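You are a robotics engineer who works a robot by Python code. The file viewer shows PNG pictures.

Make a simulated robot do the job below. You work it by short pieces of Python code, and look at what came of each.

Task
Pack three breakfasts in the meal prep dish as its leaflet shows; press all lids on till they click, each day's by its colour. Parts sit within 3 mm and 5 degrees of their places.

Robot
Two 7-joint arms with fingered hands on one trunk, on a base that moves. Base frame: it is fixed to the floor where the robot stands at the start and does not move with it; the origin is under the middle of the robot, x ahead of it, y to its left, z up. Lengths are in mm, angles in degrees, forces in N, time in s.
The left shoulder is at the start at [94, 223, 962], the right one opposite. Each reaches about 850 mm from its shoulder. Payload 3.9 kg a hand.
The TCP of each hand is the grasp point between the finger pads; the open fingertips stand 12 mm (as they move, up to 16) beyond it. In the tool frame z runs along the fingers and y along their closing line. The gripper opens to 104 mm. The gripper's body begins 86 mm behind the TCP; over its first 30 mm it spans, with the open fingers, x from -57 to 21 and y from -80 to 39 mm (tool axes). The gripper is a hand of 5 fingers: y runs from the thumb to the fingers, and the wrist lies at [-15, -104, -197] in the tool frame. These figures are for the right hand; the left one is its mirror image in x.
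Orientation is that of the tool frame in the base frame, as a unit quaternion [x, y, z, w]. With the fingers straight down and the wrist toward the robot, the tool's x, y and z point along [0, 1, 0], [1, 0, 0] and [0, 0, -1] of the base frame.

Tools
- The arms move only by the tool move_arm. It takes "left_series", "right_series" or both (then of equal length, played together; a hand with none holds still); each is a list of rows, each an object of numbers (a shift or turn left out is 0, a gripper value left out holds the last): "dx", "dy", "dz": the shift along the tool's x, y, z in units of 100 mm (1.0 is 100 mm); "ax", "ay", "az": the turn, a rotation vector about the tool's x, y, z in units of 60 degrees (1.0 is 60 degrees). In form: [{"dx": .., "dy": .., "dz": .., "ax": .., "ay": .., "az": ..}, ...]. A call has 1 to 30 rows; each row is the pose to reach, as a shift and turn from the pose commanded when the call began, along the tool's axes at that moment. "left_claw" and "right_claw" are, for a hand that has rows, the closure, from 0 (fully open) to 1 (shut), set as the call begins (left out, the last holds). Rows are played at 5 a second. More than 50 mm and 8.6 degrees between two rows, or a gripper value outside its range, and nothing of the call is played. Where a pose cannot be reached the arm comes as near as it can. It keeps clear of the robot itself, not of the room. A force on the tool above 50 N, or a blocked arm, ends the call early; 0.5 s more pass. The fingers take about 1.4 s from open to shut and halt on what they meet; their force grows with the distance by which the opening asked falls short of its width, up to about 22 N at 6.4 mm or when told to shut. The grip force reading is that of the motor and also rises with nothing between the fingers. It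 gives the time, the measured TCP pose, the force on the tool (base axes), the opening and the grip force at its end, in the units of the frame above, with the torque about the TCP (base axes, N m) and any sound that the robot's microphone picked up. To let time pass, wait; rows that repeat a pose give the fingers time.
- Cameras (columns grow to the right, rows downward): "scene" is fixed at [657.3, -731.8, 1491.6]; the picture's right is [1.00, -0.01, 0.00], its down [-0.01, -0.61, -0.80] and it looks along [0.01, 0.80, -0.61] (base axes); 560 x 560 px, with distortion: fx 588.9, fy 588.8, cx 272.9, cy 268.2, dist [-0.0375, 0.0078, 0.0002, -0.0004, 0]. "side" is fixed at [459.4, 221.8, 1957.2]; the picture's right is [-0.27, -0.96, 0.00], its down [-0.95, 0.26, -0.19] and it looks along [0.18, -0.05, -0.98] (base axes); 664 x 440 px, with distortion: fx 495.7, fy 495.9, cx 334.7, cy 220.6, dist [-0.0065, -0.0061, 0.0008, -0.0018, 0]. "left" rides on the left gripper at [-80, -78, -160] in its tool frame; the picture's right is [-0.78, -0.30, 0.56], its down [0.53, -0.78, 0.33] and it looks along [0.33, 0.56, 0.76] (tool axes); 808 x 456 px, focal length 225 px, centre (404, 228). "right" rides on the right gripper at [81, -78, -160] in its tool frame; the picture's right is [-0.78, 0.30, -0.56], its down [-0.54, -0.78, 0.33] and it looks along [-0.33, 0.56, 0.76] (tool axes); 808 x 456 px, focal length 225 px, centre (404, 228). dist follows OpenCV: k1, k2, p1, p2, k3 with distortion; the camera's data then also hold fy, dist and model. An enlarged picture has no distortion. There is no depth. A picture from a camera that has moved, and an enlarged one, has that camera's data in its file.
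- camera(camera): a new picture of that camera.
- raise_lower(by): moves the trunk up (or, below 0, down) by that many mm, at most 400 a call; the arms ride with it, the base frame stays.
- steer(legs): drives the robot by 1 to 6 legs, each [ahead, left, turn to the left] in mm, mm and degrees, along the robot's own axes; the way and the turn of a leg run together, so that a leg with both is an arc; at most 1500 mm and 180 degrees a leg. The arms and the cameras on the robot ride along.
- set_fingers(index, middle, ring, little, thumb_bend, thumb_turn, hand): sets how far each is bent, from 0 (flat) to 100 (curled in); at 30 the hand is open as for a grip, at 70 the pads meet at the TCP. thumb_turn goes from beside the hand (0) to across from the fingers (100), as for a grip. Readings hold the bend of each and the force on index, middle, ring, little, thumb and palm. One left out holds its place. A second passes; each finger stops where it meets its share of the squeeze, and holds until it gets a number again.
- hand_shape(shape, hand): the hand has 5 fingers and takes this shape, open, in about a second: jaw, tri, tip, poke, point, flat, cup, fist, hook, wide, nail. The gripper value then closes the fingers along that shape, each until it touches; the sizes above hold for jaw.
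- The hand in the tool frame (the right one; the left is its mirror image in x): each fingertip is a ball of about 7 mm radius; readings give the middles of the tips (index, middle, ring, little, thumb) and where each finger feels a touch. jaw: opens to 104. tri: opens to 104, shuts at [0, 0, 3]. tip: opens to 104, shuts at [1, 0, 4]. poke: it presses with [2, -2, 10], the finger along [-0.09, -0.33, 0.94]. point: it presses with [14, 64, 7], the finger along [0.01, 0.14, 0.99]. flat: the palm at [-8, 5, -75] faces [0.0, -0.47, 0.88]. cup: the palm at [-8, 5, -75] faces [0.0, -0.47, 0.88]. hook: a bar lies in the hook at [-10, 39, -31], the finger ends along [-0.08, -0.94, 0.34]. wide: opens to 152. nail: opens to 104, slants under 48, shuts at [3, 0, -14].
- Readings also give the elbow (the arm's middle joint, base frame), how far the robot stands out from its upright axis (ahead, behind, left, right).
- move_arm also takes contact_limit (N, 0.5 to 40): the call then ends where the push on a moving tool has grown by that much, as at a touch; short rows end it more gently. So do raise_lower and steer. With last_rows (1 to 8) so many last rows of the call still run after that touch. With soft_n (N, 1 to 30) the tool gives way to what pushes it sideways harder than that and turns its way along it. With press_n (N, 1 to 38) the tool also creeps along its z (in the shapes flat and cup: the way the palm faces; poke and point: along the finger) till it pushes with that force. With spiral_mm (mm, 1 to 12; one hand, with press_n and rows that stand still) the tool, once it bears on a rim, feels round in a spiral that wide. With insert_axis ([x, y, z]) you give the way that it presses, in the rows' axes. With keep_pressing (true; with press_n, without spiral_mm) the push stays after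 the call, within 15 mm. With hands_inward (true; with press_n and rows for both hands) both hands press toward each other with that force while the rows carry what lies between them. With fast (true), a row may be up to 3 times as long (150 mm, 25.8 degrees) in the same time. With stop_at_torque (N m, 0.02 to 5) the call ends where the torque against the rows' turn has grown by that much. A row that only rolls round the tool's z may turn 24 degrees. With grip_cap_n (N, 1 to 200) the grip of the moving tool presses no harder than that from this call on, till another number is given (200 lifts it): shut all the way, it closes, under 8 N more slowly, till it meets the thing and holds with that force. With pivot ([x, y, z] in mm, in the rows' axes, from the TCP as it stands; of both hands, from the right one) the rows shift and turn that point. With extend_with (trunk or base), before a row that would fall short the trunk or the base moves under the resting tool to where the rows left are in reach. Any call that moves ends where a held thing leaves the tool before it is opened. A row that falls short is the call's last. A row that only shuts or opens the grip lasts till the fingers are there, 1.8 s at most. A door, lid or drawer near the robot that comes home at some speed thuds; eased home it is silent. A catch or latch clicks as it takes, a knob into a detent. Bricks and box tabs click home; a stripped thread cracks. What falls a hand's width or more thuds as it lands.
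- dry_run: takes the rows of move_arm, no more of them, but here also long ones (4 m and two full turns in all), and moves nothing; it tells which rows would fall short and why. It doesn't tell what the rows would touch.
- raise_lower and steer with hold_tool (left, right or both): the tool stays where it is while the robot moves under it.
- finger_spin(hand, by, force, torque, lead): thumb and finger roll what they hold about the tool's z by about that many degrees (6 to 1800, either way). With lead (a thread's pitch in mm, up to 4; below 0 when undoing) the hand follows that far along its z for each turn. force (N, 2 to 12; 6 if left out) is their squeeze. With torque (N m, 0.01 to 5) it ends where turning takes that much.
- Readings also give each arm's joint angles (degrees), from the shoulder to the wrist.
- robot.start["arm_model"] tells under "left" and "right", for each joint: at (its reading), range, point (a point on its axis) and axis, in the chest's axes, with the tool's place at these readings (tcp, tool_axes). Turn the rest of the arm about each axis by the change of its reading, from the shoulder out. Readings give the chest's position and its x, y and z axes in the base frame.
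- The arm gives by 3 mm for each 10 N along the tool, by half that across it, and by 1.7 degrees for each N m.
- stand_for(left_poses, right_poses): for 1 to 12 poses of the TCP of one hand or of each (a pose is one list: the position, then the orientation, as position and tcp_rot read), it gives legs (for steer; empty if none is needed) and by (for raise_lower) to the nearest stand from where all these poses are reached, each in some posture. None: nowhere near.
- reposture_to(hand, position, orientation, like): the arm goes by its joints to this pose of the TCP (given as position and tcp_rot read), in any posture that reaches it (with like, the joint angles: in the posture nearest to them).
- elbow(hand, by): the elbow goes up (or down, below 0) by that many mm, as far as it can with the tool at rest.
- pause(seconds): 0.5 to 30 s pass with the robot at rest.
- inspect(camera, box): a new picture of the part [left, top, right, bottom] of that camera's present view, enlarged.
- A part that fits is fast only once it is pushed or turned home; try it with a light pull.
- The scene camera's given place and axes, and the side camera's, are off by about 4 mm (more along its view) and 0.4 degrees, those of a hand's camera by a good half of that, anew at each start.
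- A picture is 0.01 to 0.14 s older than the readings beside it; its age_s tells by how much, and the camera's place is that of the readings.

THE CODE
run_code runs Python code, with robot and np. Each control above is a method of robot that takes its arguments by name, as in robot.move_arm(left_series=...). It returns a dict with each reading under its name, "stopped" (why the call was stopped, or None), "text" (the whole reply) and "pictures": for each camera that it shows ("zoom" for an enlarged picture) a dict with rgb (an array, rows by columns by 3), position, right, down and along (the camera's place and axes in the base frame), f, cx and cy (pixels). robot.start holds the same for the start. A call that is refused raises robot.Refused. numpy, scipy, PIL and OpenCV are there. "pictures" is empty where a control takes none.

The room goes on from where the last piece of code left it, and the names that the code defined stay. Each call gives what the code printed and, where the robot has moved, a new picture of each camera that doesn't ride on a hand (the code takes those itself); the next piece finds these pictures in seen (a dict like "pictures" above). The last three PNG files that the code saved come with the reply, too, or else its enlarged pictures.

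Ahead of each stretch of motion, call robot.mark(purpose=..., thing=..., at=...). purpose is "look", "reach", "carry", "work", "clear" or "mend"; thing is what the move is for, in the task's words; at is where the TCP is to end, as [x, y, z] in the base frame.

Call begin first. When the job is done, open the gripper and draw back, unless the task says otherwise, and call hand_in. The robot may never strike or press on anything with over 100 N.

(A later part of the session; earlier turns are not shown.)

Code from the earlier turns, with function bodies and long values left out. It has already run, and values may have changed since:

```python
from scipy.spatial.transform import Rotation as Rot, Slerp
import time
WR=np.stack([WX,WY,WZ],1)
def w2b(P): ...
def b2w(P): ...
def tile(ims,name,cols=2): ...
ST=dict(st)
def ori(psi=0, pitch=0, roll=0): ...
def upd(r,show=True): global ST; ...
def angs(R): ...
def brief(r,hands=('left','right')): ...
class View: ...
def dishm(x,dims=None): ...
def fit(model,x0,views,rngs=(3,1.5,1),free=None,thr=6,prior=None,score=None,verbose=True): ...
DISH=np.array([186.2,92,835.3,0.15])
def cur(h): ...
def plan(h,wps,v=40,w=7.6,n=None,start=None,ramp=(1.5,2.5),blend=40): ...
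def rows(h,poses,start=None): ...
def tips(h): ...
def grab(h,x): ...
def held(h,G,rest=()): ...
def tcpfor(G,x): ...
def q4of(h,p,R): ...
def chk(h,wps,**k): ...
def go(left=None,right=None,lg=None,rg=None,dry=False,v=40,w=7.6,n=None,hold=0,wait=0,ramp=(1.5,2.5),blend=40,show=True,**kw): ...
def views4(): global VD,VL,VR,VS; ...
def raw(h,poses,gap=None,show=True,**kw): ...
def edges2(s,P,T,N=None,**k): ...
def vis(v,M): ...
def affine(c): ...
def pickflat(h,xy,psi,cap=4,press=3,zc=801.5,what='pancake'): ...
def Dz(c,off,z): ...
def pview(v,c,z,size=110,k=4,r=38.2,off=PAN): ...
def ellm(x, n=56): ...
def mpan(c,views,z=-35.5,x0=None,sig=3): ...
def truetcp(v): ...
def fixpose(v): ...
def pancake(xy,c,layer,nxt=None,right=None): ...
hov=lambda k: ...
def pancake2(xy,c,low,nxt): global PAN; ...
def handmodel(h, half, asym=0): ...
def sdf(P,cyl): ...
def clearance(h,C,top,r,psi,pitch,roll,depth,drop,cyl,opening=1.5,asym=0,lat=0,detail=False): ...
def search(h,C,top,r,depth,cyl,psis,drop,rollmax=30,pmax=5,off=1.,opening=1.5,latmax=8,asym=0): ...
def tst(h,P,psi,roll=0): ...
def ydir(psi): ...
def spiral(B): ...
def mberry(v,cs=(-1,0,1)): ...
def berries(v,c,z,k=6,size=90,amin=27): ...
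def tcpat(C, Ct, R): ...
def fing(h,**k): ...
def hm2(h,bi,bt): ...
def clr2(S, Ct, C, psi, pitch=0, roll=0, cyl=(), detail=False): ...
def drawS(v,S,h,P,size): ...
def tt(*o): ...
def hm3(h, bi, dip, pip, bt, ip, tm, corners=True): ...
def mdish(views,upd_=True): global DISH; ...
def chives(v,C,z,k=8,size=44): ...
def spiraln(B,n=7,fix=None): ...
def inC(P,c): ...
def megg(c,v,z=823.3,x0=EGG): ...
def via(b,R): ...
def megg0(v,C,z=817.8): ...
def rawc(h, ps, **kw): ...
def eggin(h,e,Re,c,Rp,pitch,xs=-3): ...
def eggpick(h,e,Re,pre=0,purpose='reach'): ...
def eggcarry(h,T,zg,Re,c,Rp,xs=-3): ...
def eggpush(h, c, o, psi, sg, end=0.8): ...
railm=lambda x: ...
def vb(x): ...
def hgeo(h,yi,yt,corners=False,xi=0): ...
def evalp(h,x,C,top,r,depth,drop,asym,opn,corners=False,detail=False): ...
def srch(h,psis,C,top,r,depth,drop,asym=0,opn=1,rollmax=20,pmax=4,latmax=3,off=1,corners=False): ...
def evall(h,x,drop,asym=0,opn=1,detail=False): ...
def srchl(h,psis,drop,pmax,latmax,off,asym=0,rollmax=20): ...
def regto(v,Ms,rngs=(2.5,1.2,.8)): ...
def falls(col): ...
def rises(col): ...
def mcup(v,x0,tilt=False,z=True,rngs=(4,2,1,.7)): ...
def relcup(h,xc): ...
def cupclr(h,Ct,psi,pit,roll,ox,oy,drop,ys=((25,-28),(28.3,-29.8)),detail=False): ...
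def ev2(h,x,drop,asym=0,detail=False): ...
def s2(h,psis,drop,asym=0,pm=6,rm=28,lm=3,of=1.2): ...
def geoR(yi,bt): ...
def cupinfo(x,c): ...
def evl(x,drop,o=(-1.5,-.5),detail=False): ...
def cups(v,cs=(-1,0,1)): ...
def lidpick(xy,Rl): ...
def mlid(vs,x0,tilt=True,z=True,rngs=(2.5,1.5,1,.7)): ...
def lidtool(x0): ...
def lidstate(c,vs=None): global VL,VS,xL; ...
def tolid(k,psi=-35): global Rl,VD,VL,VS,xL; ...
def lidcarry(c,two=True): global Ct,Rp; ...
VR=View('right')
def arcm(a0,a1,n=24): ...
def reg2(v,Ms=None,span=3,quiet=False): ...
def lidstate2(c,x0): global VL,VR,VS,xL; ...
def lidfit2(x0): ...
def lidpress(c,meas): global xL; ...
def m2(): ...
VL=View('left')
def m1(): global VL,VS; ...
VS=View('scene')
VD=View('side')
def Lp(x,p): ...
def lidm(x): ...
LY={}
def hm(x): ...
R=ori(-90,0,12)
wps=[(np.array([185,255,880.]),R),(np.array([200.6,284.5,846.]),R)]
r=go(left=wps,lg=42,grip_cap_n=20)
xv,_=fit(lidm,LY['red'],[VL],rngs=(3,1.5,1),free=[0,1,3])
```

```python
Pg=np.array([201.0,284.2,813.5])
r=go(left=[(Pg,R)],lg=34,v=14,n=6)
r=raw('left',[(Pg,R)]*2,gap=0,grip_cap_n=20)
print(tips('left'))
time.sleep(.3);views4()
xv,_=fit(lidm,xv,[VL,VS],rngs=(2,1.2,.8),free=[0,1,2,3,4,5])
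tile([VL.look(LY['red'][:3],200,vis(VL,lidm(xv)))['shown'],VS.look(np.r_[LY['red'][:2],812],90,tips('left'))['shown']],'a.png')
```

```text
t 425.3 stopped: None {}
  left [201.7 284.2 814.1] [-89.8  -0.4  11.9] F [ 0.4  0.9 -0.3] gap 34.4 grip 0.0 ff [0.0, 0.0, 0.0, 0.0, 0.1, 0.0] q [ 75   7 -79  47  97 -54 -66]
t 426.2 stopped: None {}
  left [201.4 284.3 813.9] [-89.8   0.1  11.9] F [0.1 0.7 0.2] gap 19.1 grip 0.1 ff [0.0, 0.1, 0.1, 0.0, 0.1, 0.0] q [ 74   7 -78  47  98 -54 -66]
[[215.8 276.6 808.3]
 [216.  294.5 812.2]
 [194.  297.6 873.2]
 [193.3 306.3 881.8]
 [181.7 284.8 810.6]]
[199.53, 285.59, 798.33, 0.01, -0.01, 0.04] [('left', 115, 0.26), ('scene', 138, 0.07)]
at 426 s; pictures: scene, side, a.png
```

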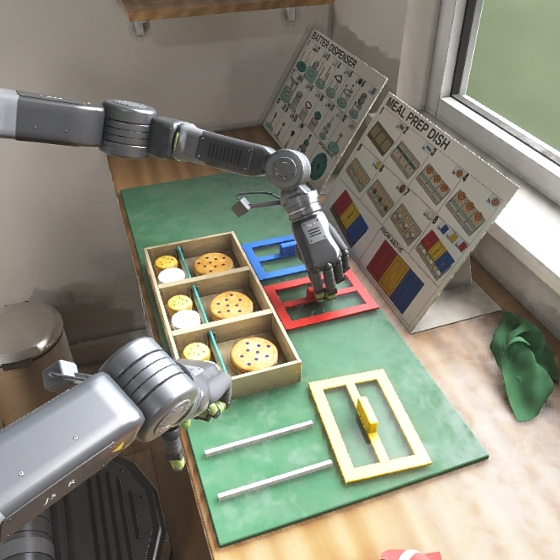

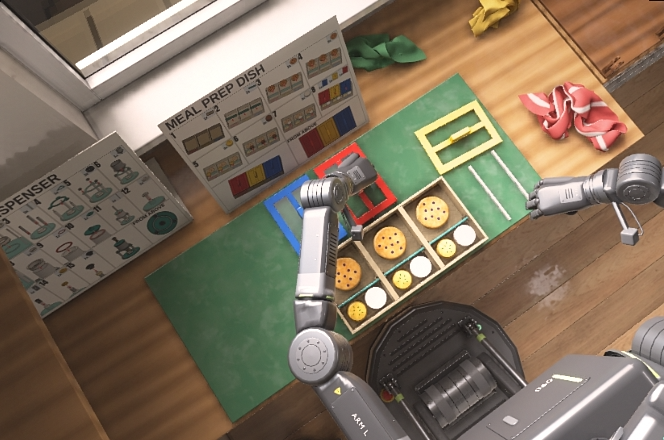

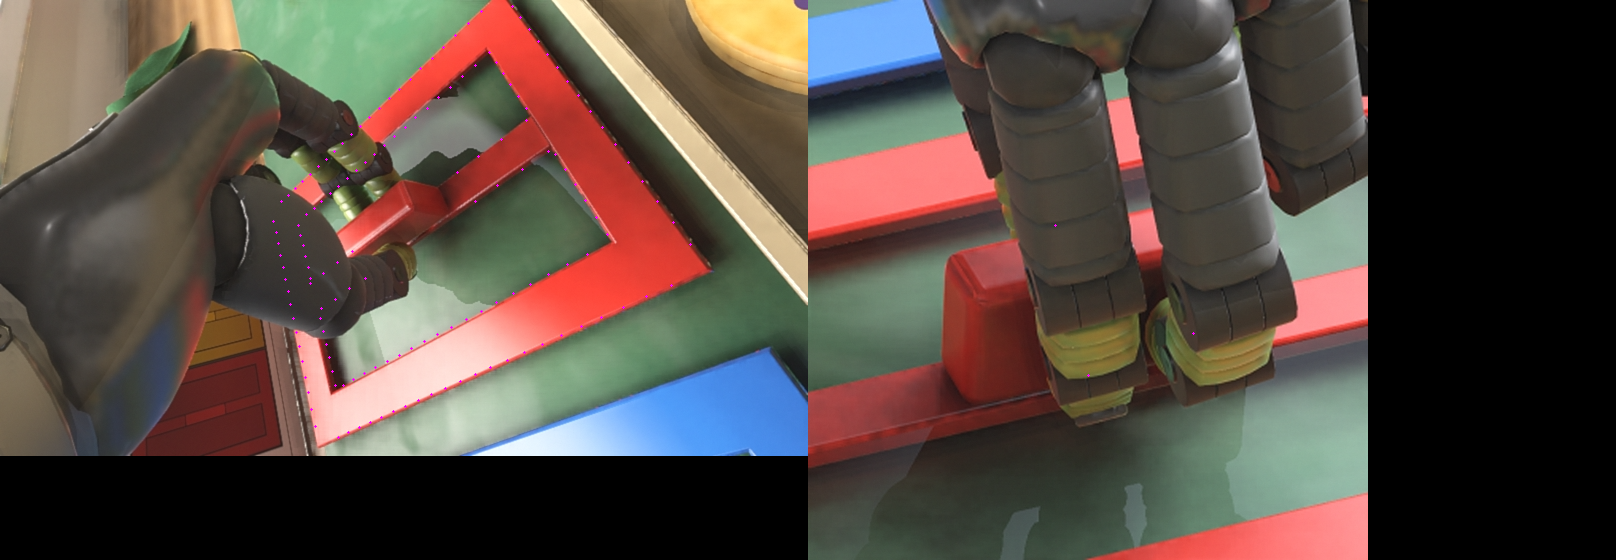

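```python
r=robot.camera(camera='left');upd(r,False);brief(r,['left']);print(tips('left'))
views4()
xv,_=fit(lidm,xv,[VL],rngs=(2,1.2,.8),free=[0,1,2,3,4,5])
xf,_=fit(lidm,xv,[VS,VD],rngs=(2,1.2,.8),free=[0,1,2,3,4,5])
tile([VL.look(np.r_[LY['red'][:2],812],100)['shown'],VS.look(np.r_[LY['red'][:2],812],90,tips('left'))['shown']],'a.png')
```

```text
t None stopped: None {}
[[214.4 277.6 808.7]
 [214.5 295.5 812.5]
 [192.5 298.5 873.5]
 [191.9 307.2 882.1]
 [180.3 285.7 811. ]]
[198.79, 285.71, 799.08, -0.03, -0.34, 0.07] [('left', 120, 0.11)]
[199.75, 285.13, 799.61, -0.0, -1.19, 0.05] [('scene', 109, 0.17), ('side', 119, 0.27)]
at 426 s; pictures: a.png
```

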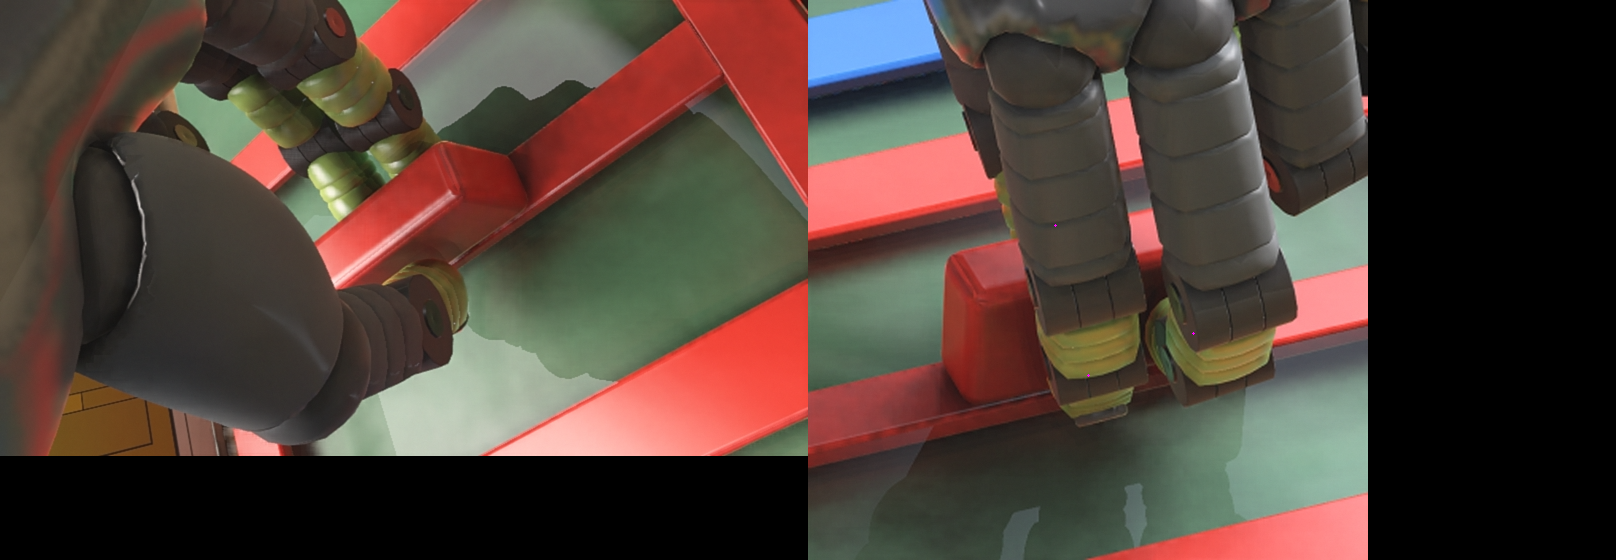

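```python
r=robot.move_arm(left_series=[{}],left_claw=1,grip_cap_n=20);upd(r,False);brief(r,['left']);print(tips('left'))
print([l for l in r['text'].split('\n') if 'touch' in l and l.startswith('left')])
time.sleep(.3);views4()
xv,_=fit(lidm,xv,[VL],rngs=(2,1.2,.8),free=[0,1,2,3,4,5])
tile([VL.look(np.r_[LY['red'][:2],812],100)['shown'],VS.look(np.r_[LY['red'][:2],812],90,tips('left'))['shown']],'a.png')
```

```text
t 427.1 stopped: None {}
  left [201.5 284.2 813. ] [-89.9   0.1  11.8] F [-0.9 -0.4 -0.8] gap 9.5 grip 20.1 ff [9.0, 8.2, 0.1, 0.0, 17.4, 0.0] q [ 74   7 -78  47  98 -54 -66]
[[210.7 276.4 806.7]
 [211.3 293.2 811.3]
 [194.5 296.5 876.3]
 [193.2 305.7 883.9]
 [187.8 284.6 811. ]]
['left_touch: [[-8.3, 4.8, 3.4], [8.3, 3.8, 2.4], -, -, [1.0, -10.3, 1.5]]']
[197.99, 285.94, 799.16, 0.77, -0.39, 0.14] [('left', 116, 0.14)]
at 427 s; pictures: scene, side, a.png
```

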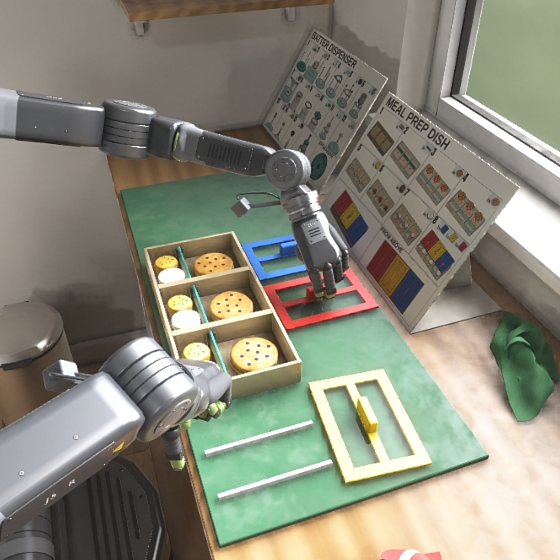

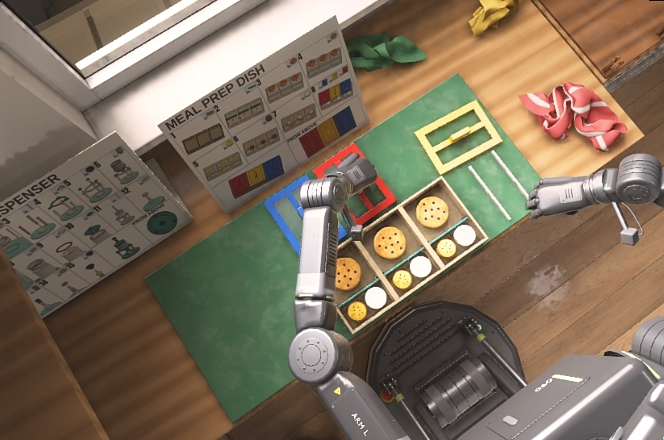

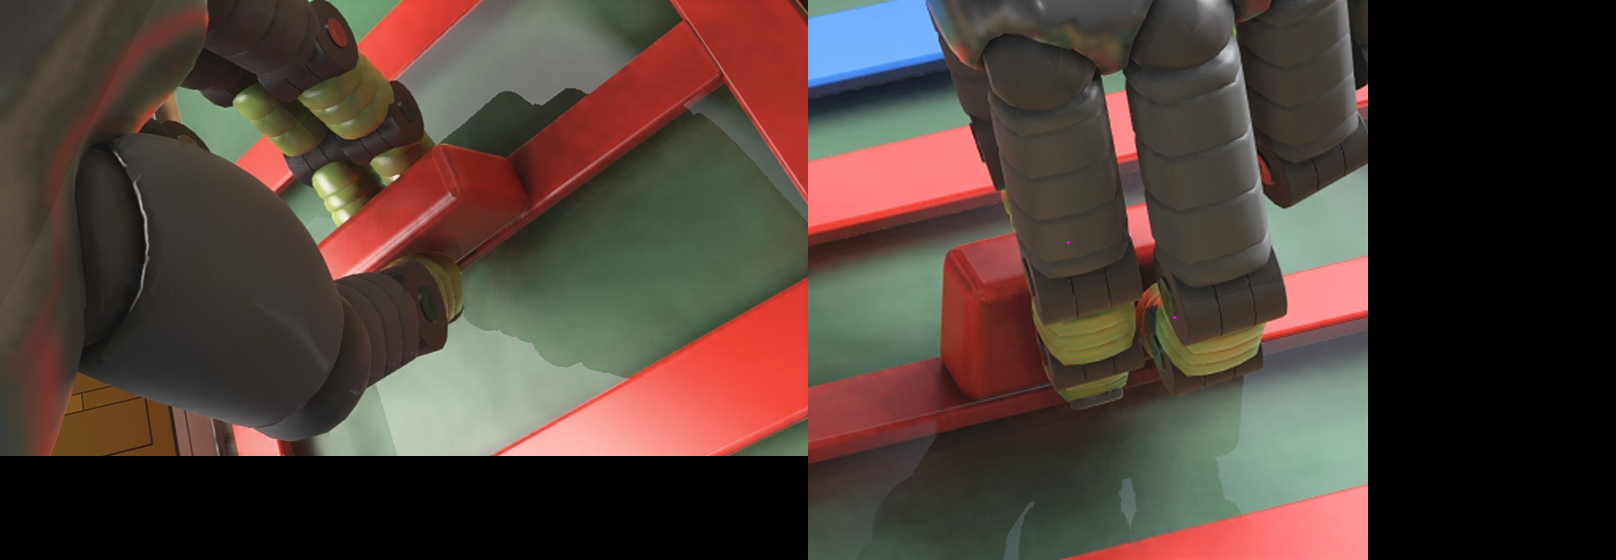

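```python
G=grab('left',xv)
def lidgoal(c,dz=0): return np.r_[Dz(c,[0,0],3+dz),DISH[3],0,0]
Pt,Rt=tcpfor(G,lidgoal(-1,15))
robot.mark(purpose='carry',thing='red lid (MON)',at=list(map(float,w2b(tcpfor(G,lidgoal(-1))[0]))))
p0,R0=cur('left')
wps=[(p0+[0,0,72],R0,18),(Pt+[8,10,18],Rt,14),(Pt,Rt)]
ps=plan('left',wps,v=32,ramp=(3,3))
print([np.round(p).tolist() for p,_ in ps])
r=go(left=wps,v=32,ramp=(3,3))
time.sleep(.6);views4()
xe=held('left',G);print('expected',np.round(xe,2).tolist())
xv,_=fit(lidm,xe,[VL],rngs=(4,2,1.2,.8))
tile([VL.look(xe[:3],300,vis(VL,lidm(xv)))['shown'],VS.look(xe[:3],230,vis(VS,lidm(xv)))['shown']],'a.png')
```

```text
[[200.0, 285.0, 820.0], [200.0, 285.0, 836.0], [200.0, 285.0, 862.0], [191.0, 274.0, 886.0], [173.0, 248.0, 886.0], [155.0, 223.0, 886.0], [137.0, 198.0, 886.0], [119.0, 173.0, 886.0], [102.0, 148.0, 886.0], [84.0, 123.0, 886.0], [68.0, 102.0, 884.0], [62.0, 93.0, 873.0], [60.0, 90.0, 868.0]]
t 430.9 stopped: None {}
  left [ 59.6  89.3 868.6] [-90.6  -0.1  11.9] F [ 0.   1.3 -0.4] gap 7.3 grip 20.1 ff [9.1, 8.8, 0.1, 0.1, 18.0, 0.0] q [ 73  52 -82 114  88 -51 -38]
  >> ['left_touch: [[-8.6, 3.3, 3.2], [6.8, 4.2, 3.6], -, -, [-0.7, -10.1, 3.0]]']
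expected [56.91, 88.74, 852.03, -0.21, -0.11, -0.03]
[56.15, 87.88, 851.65, -0.45, 0.93, -0.16] [('left', 121, 0.11)]
at 431 s; pictures: scene, side, a.png
```

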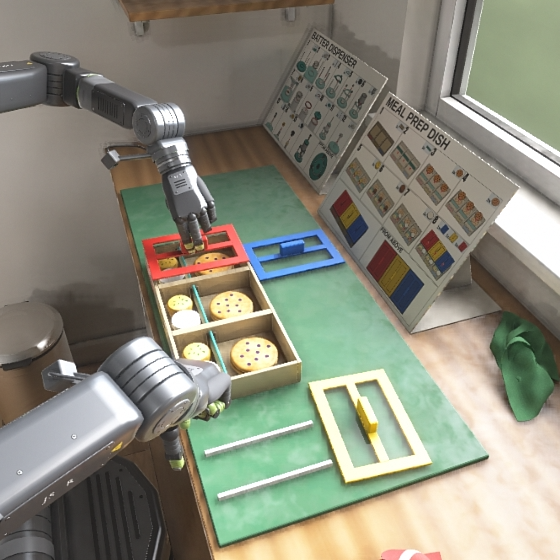

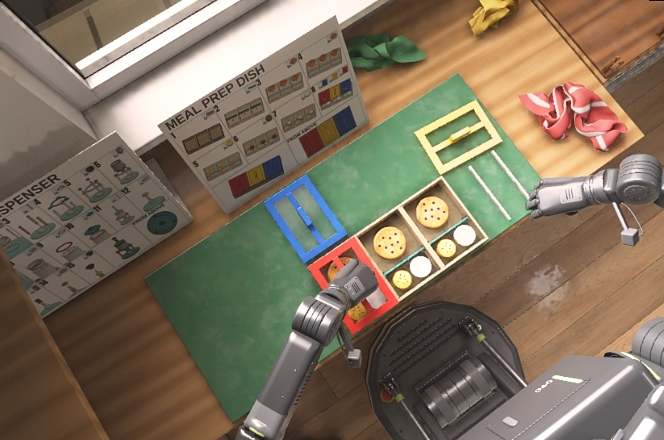

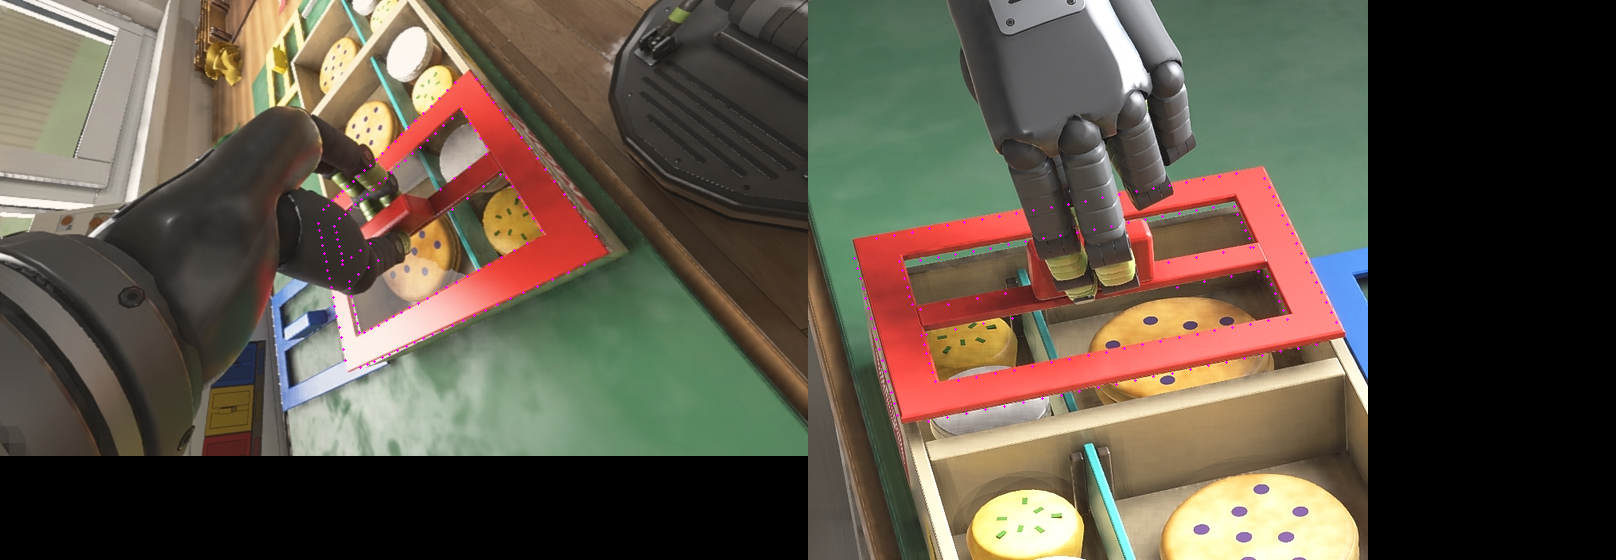

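```python
OCC=[]
def edges3(s,P,T,N=None,**k):
    e=edges2(s,P,T,N,**k)
    if OCC:
        C=b2w(s.cp()['position'])
        for x in OCC:
            Rl=Rot.from_euler('ZYX',x[3:6],degrees=True).as_matrix();p=(P-x[:3])@Rl;c=(C-x[:3])@Rl
            for z in(0,-3,-8):
                t=(z-p[:,2])/(c[2]-p[:,2]);q=p+t[:,None]*(c-p);m=2.5 if z>-5 else -3
                e['ok']&=~((t>-.01)&(abs(q[:,0])<62+m)&(abs(q[:,1])<89+m))
    return e
View.edges=edges3
ON={}
def mbig(h,c,xe,dish=True,rg=(4,2,1.2,.8),pic=True,new=True):
    global OCC
    if new: views4()
    vh=VL if h=='left' else VR
    xf,_=fit(lidm,xe,[VS,VD],rngs=rg)
    OCC=[xf]+list(ON.values())
    try:
        if dish: mdish([VD,VS])
        reg2(vh,span=2)
    finally: OCC=[]
    xh,_=fit(lidm,xf,[vh],rngs=(2,1.2,.8))
    xa,_=fit(lidm,xf,[vh,VS,VD],rngs=(1.5,1,.8))
    g=lidgoal(c)
    for n,x in(('fixed',xf),('hand',xh),('all',xa)): print(n,np.round(x-g,2).tolist())
    if pic: tile([v.look(xa[:3],s,np.r_[vis(v,lidm(xa)),dishm(DISH)[0]])['shown'] for v,s in((vh,260),(VS,230),(VD,200))],'a.png',2)
    return xa
xa=mbig('left',-1,xv+[1,1,2,0,0,0],new=False)
```

```text
[56.4, 89.45, 853.02, -0.55, 1.27, -0.19] [('scene', 139, 0.11), ('side', 131, 0.19)]
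[184.19, 91.11, 835.8, 0.06] [('side', 134, 0.1), ('scene', 144, 0.1)]
dish moved by [0.03, -0.05, 0.0, 0.01]
reg2 left [(74, [0.7, 0.8, 1.0]), (73, [0.7, 1.2, 0.2]), (73, [0.7, 0.8, 0.9]), (72, [0.7, 1.2, 0.2])] [0.17, -0.1, 0.17]
[56.14, 89.28, 852.76, -0.28, 1.04, 0.01] [('left', 120, 0.1)]
[56.27, 89.37, 852.9, -0.44, 1.29, -0.23] [('left', 118, 0.18), ('scene', 135, 0.12), ('side', 130, 0.21)]
fixed [-1.49, -1.54, 14.23, -0.61, 1.27, -0.19]
hand [-1.75, -1.71, 13.96, -0.34, 1.04, 0.01]
all [-1.62, -1.62, 14.1, -0.5, 1.29, -0.23]
at 431 s; pictures: a.png
```

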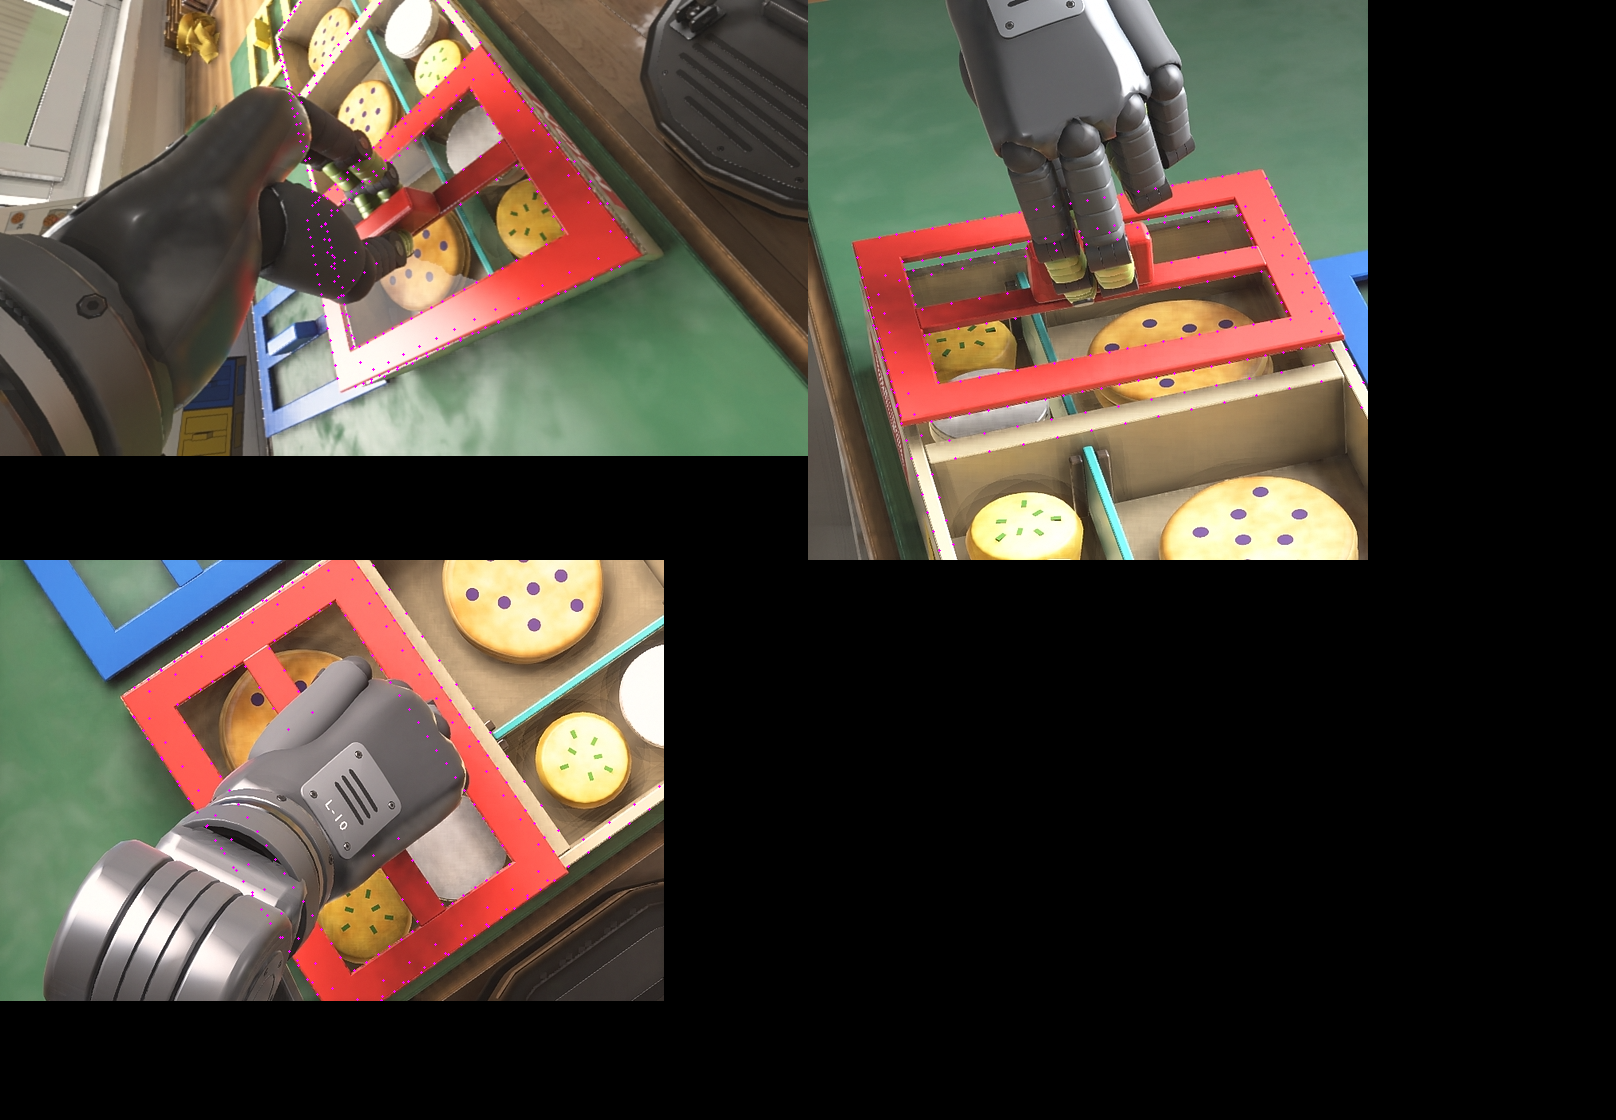

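```python
xa[3]=DISH[3]-.45;xa[4]=1.15;xa[5]=-.12
G=grab('left',xa)
g=lidgoal(-1,8.3);g[:2]-=[.2,.2]
Pt,Rt=tcpfor(G,g)
r=go(left=[(Pt,Rt)],n=3)
time.sleep(.7)
xa=mbig('left',-1,g,rg=(3,1.5,1,.8))
```

```text
t 431.8 stopped: None {}
  left [ 60.9  91.3 862.6] [-90.    1.1  12. ] F [-0.3  0.8 -1.2] gap 7.3 grip 20.1 ff [9.2, 8.8, 0.1, 0.0, 18.0, 0.0] q [ 72  52 -82 114  88 -49 -39]
  >> ['left_touch: [[-8.8, 4.2, 4.2], [6.9, 3.4, 4.4], -, -, [-1.5, -10.6, 3.0]]']
[57.66, 90.98, 847.39, -0.12, 0.09, 0.15] [('scene', 137, 0.1), ('side', 131, 0.19)]
[184.19, 91.11, 835.8, 0.06] [('side', 134, 0.1), ('scene', 138, 0.1)]
dish moved by [0.0, 0.0, 0.0, -0.0]
reg2 left [(77, [-0.4, -0.6, 0.5]), (69, [-1.0, -0.6, 1.5]), (61, [-0.2, -0.9, 1.6]), (57, [1.1, 1.6, -0.2])] [0.11, -0.17, -0.12]
[58.75, 91.17, 846.06, -0.04, -0.44, 0.33] [('left', 118, 0.13)]
[57.83, 90.96, 847.53, -0.1, 0.09, 0.14] [('left', 105, 0.21), ('scene', 137, 0.1), ('side', 130, 0.12)]
fixed [-0.23, -0.0, 8.59, -0.18, 0.09, 0.15]
hand [0.86, 0.19, 7.26, -0.1, -0.44, 0.33]
all [-0.06, -0.03, 8.74, -0.16, 0.09, 0.14]
at 432 s; pictures: scene, side, a.png
```

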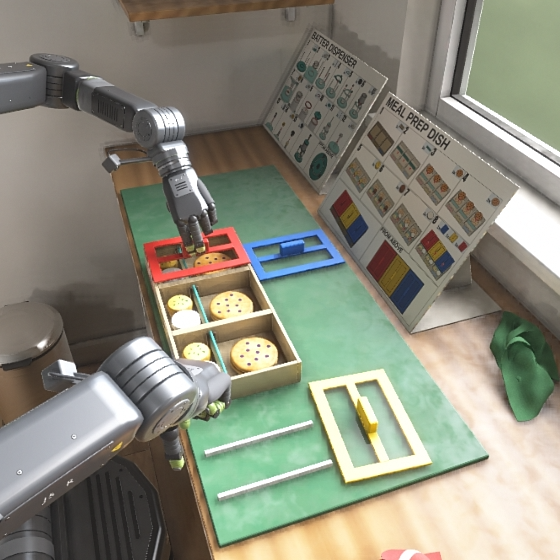

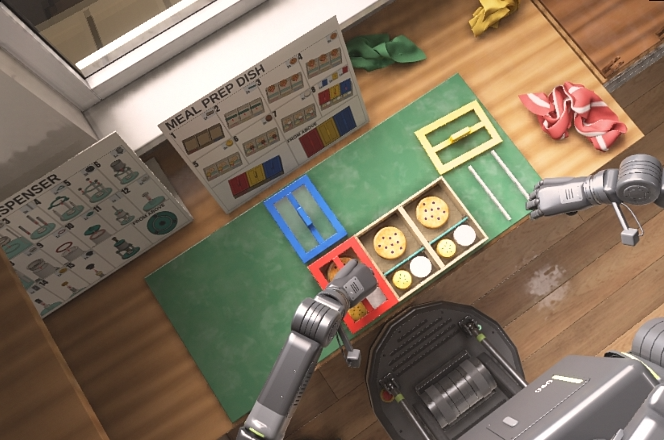

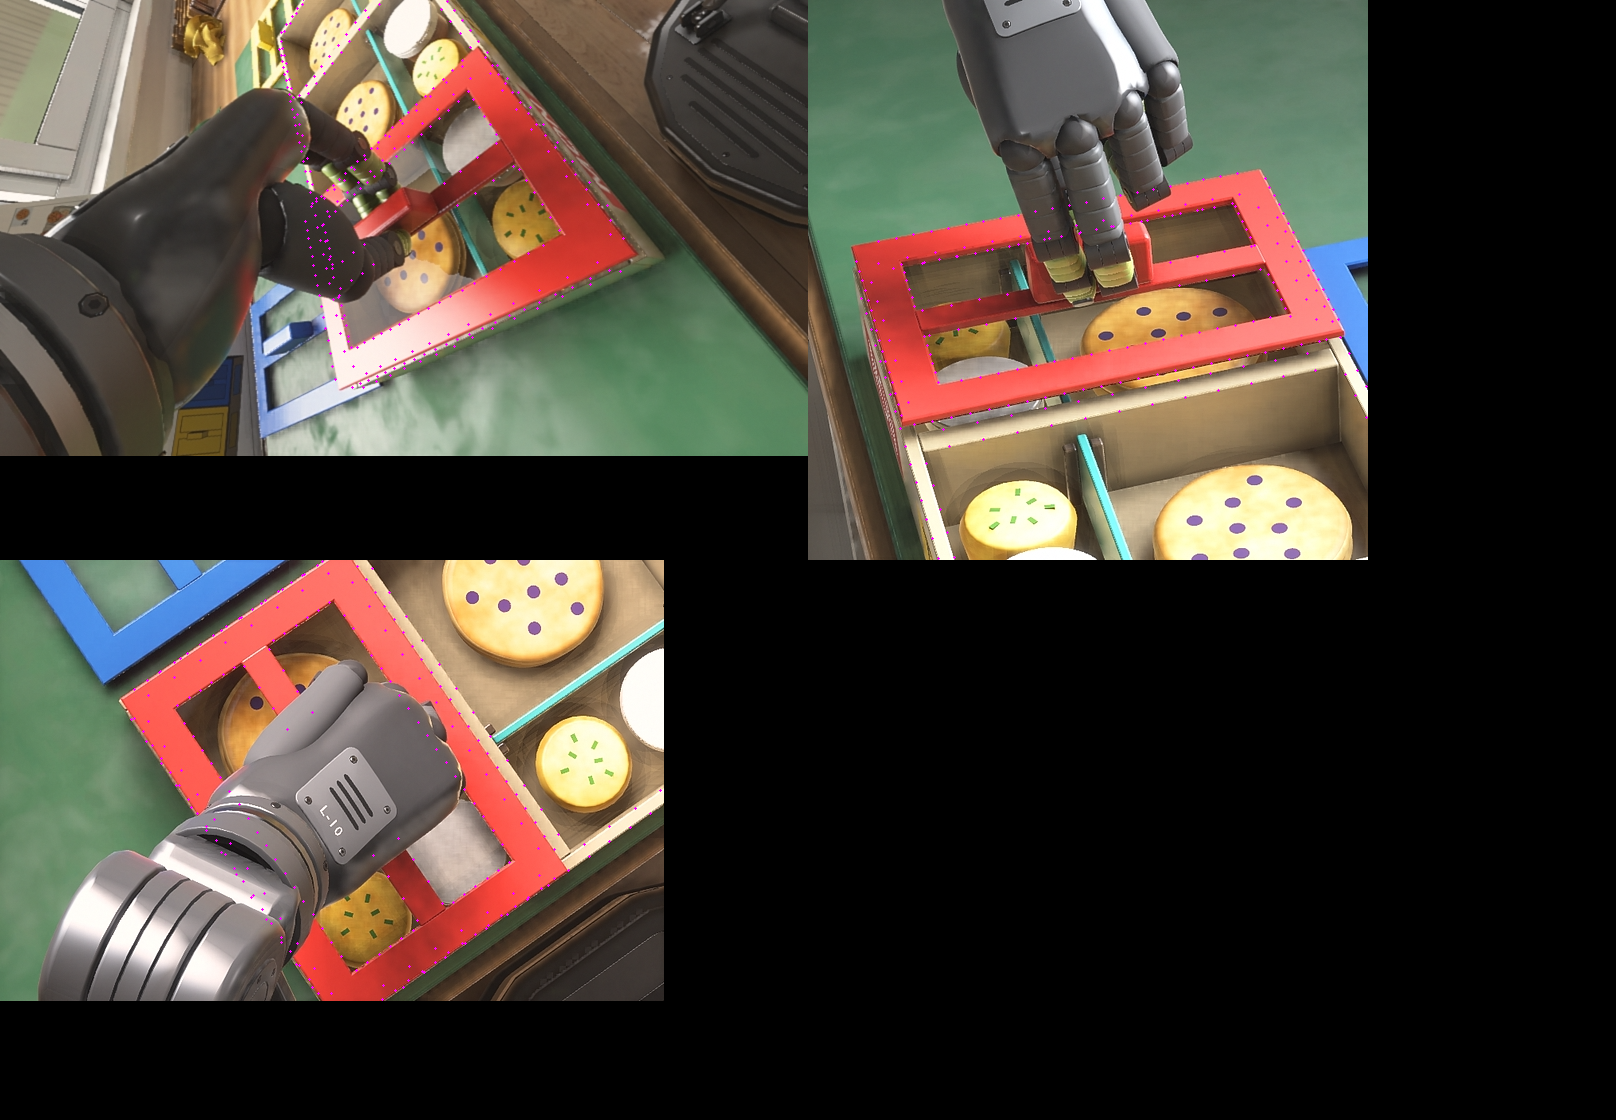

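```python
G=grab('left',xa);p0,R0=cur('left')
r=raw('left',[(p0+[0,0,-d],R0) for d in(2.5,5,7.5,10)],contact_limit=4)
print(r.get('heard'))
time.sleep(.4)
xe=held('left',G);print(np.round(xe-lidgoal(-1),2).tolist())
xa=mbig('left',-1,xe,rg=(3,1.5,1,.8))
```

```text
t 433.3 stopped: stopped in row 4 (left hand): the force on the tool changed by as much as was asked; the commanded pose now lies on the row's line, as far along as the tool got {}
  left [ 61.8  90.8 856.7] [-90.3   1.1  12.1] F [-0.5 -0.5 -0.5] gap 7.3 grip 20.1 ff [9.5, 9.1, 0.0, 0.0, 18.6, 0.1] q [ 71  52 -82 113  87 -49 -40]
  >> ['left_touch: [[-9.1, 4.3, 4.5], [7.2, 4.3, 4.0], -, -, [-1.0, -9.8, 3.0]]']
None
[0.79, -0.53, 4.28, -0.32, 0.1, 0.36]
[57.87, 91.64, 841.53, -0.06, -0.1, -0.05] [('scene', 134, 0.09), ('side', 135, 0.19)]
[184.19, 91.12, 835.8, 0.06] [('side', 134, 0.1), ('scene', 127, 0.1)]
dish moved by [0.0, 0.0, 0.0, -0.0]
reg2 left [(80, [0.6, 0.4, -0.5]), (79, [-0.1, 0.3, 0.3]), (78, [0.6, 0.4, -0.5]), (75, [0.5, 0.4, -0.5])] [0.06, -0.06, -0.05]
[58.51, 91.83, 840.6, 0.06, -0.34, 0.23] [('left', 119, 0.11)]
[57.93, 91.63, 841.54, -0.04, -0.1, -0.07] [('left', 117, 0.22), ('scene', 134, 0.1), ('side', 134, 0.11)]
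fixed [-0.02, 0.65, 2.73, -0.12, -0.1, -0.05]
hand [0.62, 0.84, 1.81, 0.01, -0.34, 0.23]
all [0.03, 0.63, 2.74, -0.09, -0.1, -0.07]
at 433 s; pictures: scene, side, a.png
```

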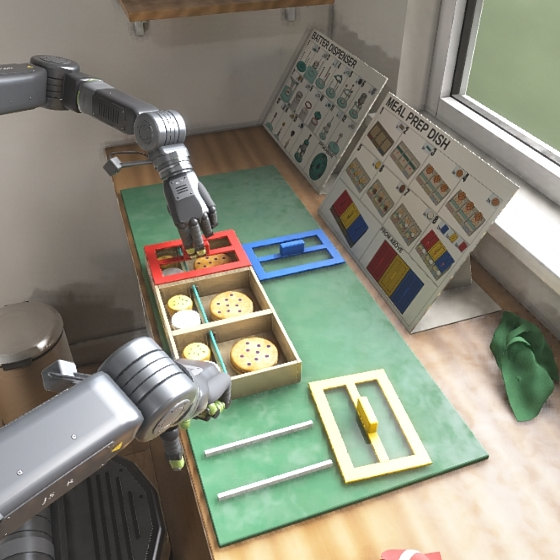

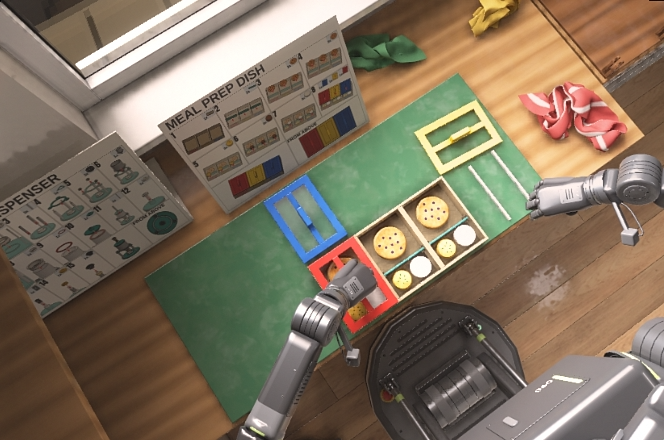

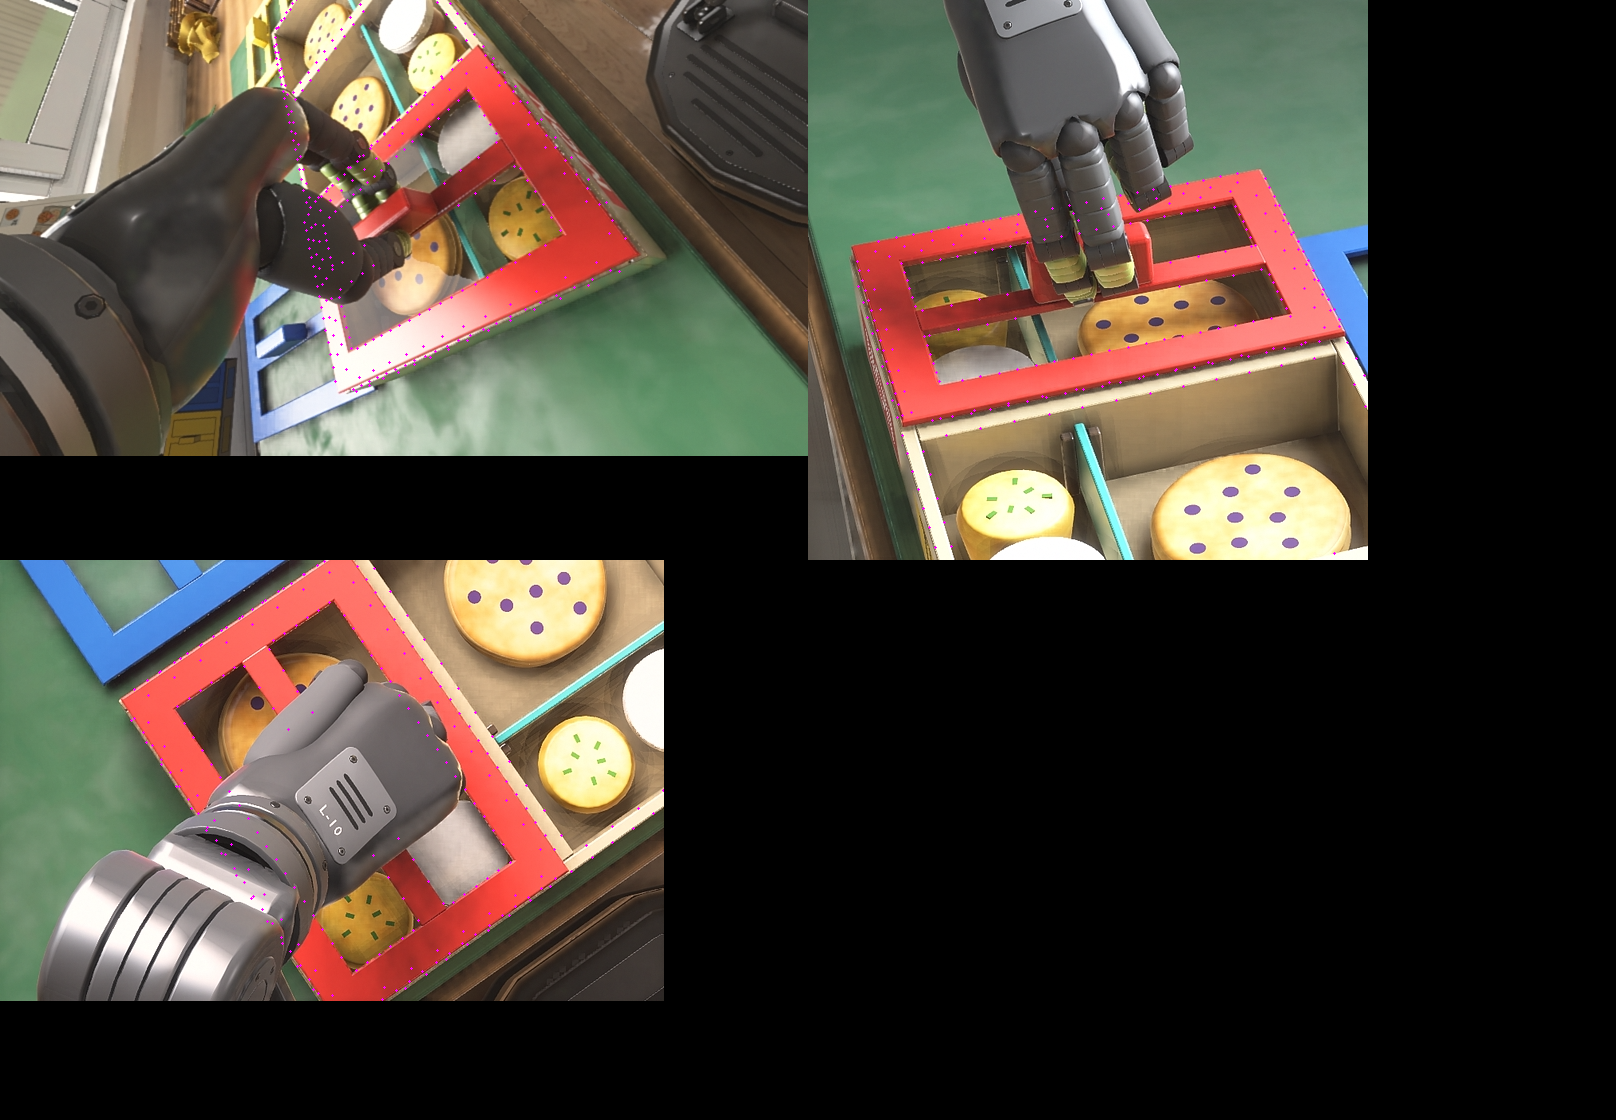

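```python
robot.mark(purpose='work',thing='red lid (MON): press on till it clicks',at=list(map(float,w2b(cur('left')[0]+[0,0,-3]))))
p0,R0=cur('left');ax=(R0.T@np.array([0,0,-1.])).tolist()
r=raw('left',[(p0,R0)]*6,press_n=22,insert_axis=ax)
print(r.get('heard'))
xa=mbig('left',-1,lidgoal(-1,1),rg=(3,1.5,1,.8))
```

```text
t 434.7 stopped: None {'heard': 'snap'}
  left [ 61.8  91.2 853.4] [-89.9   1.4  12.8] F [-3.2 -4.  22.6] gap 8.2 grip 19.7 ff [14.8, 8.8, 0.1, 0.0, 24.3, 0.0] q [ 70  52 -82 113  86 -48 -40]
  >> ['left_mean force: [-3.17, 2.11, 14.73]', 'left_touch: [[-10.1, 4.6, 5.2], [7.7, 2.1, 2.1], -, -, [-1.0, -10.5, 2.7]]', 'heard: snap']
snap
[57.82, 91.3, 840.27, -0.04, -0.01, 0.01] [('scene', 137, 0.09), ('side', 136, 0.22)]
[184.21, 91.11, 835.8, 0.06] [('side', 134, 0.1), ('scene', 129, 0.1)]
dish moved by [0.02, -0.01, 0.0, 0.0]
reg2 left [(95, [-0.8, -0.1, -0.3]), (93, [-0.8, -0.1, -0.3]), (92, [-0.8, -0.1, -0.3]), (91, [-0.8, -0.1, -0.4])] [0.15, 0.08, -0.0]
[57.3, 91.16, 840.08, 0.16, -0.12, 0.06] [('left', 121, 0.12)]
[57.57, 91.28, 840.04, 0.01, -0.0, -0.02] [('left', 115, 0.2), ('scene', 132, 0.1), ('side', 134, 0.29)]
fixed [-0.09, 0.32, 1.47, -0.1, -0.01, 0.01]
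hand [-0.61, 0.18, 1.29, 0.1, -0.12, 0.06]
all [-0.34, 0.3, 1.25, -0.05, -0.0, -0.02]
at 435 s; pictures: scene, side, a.png
```

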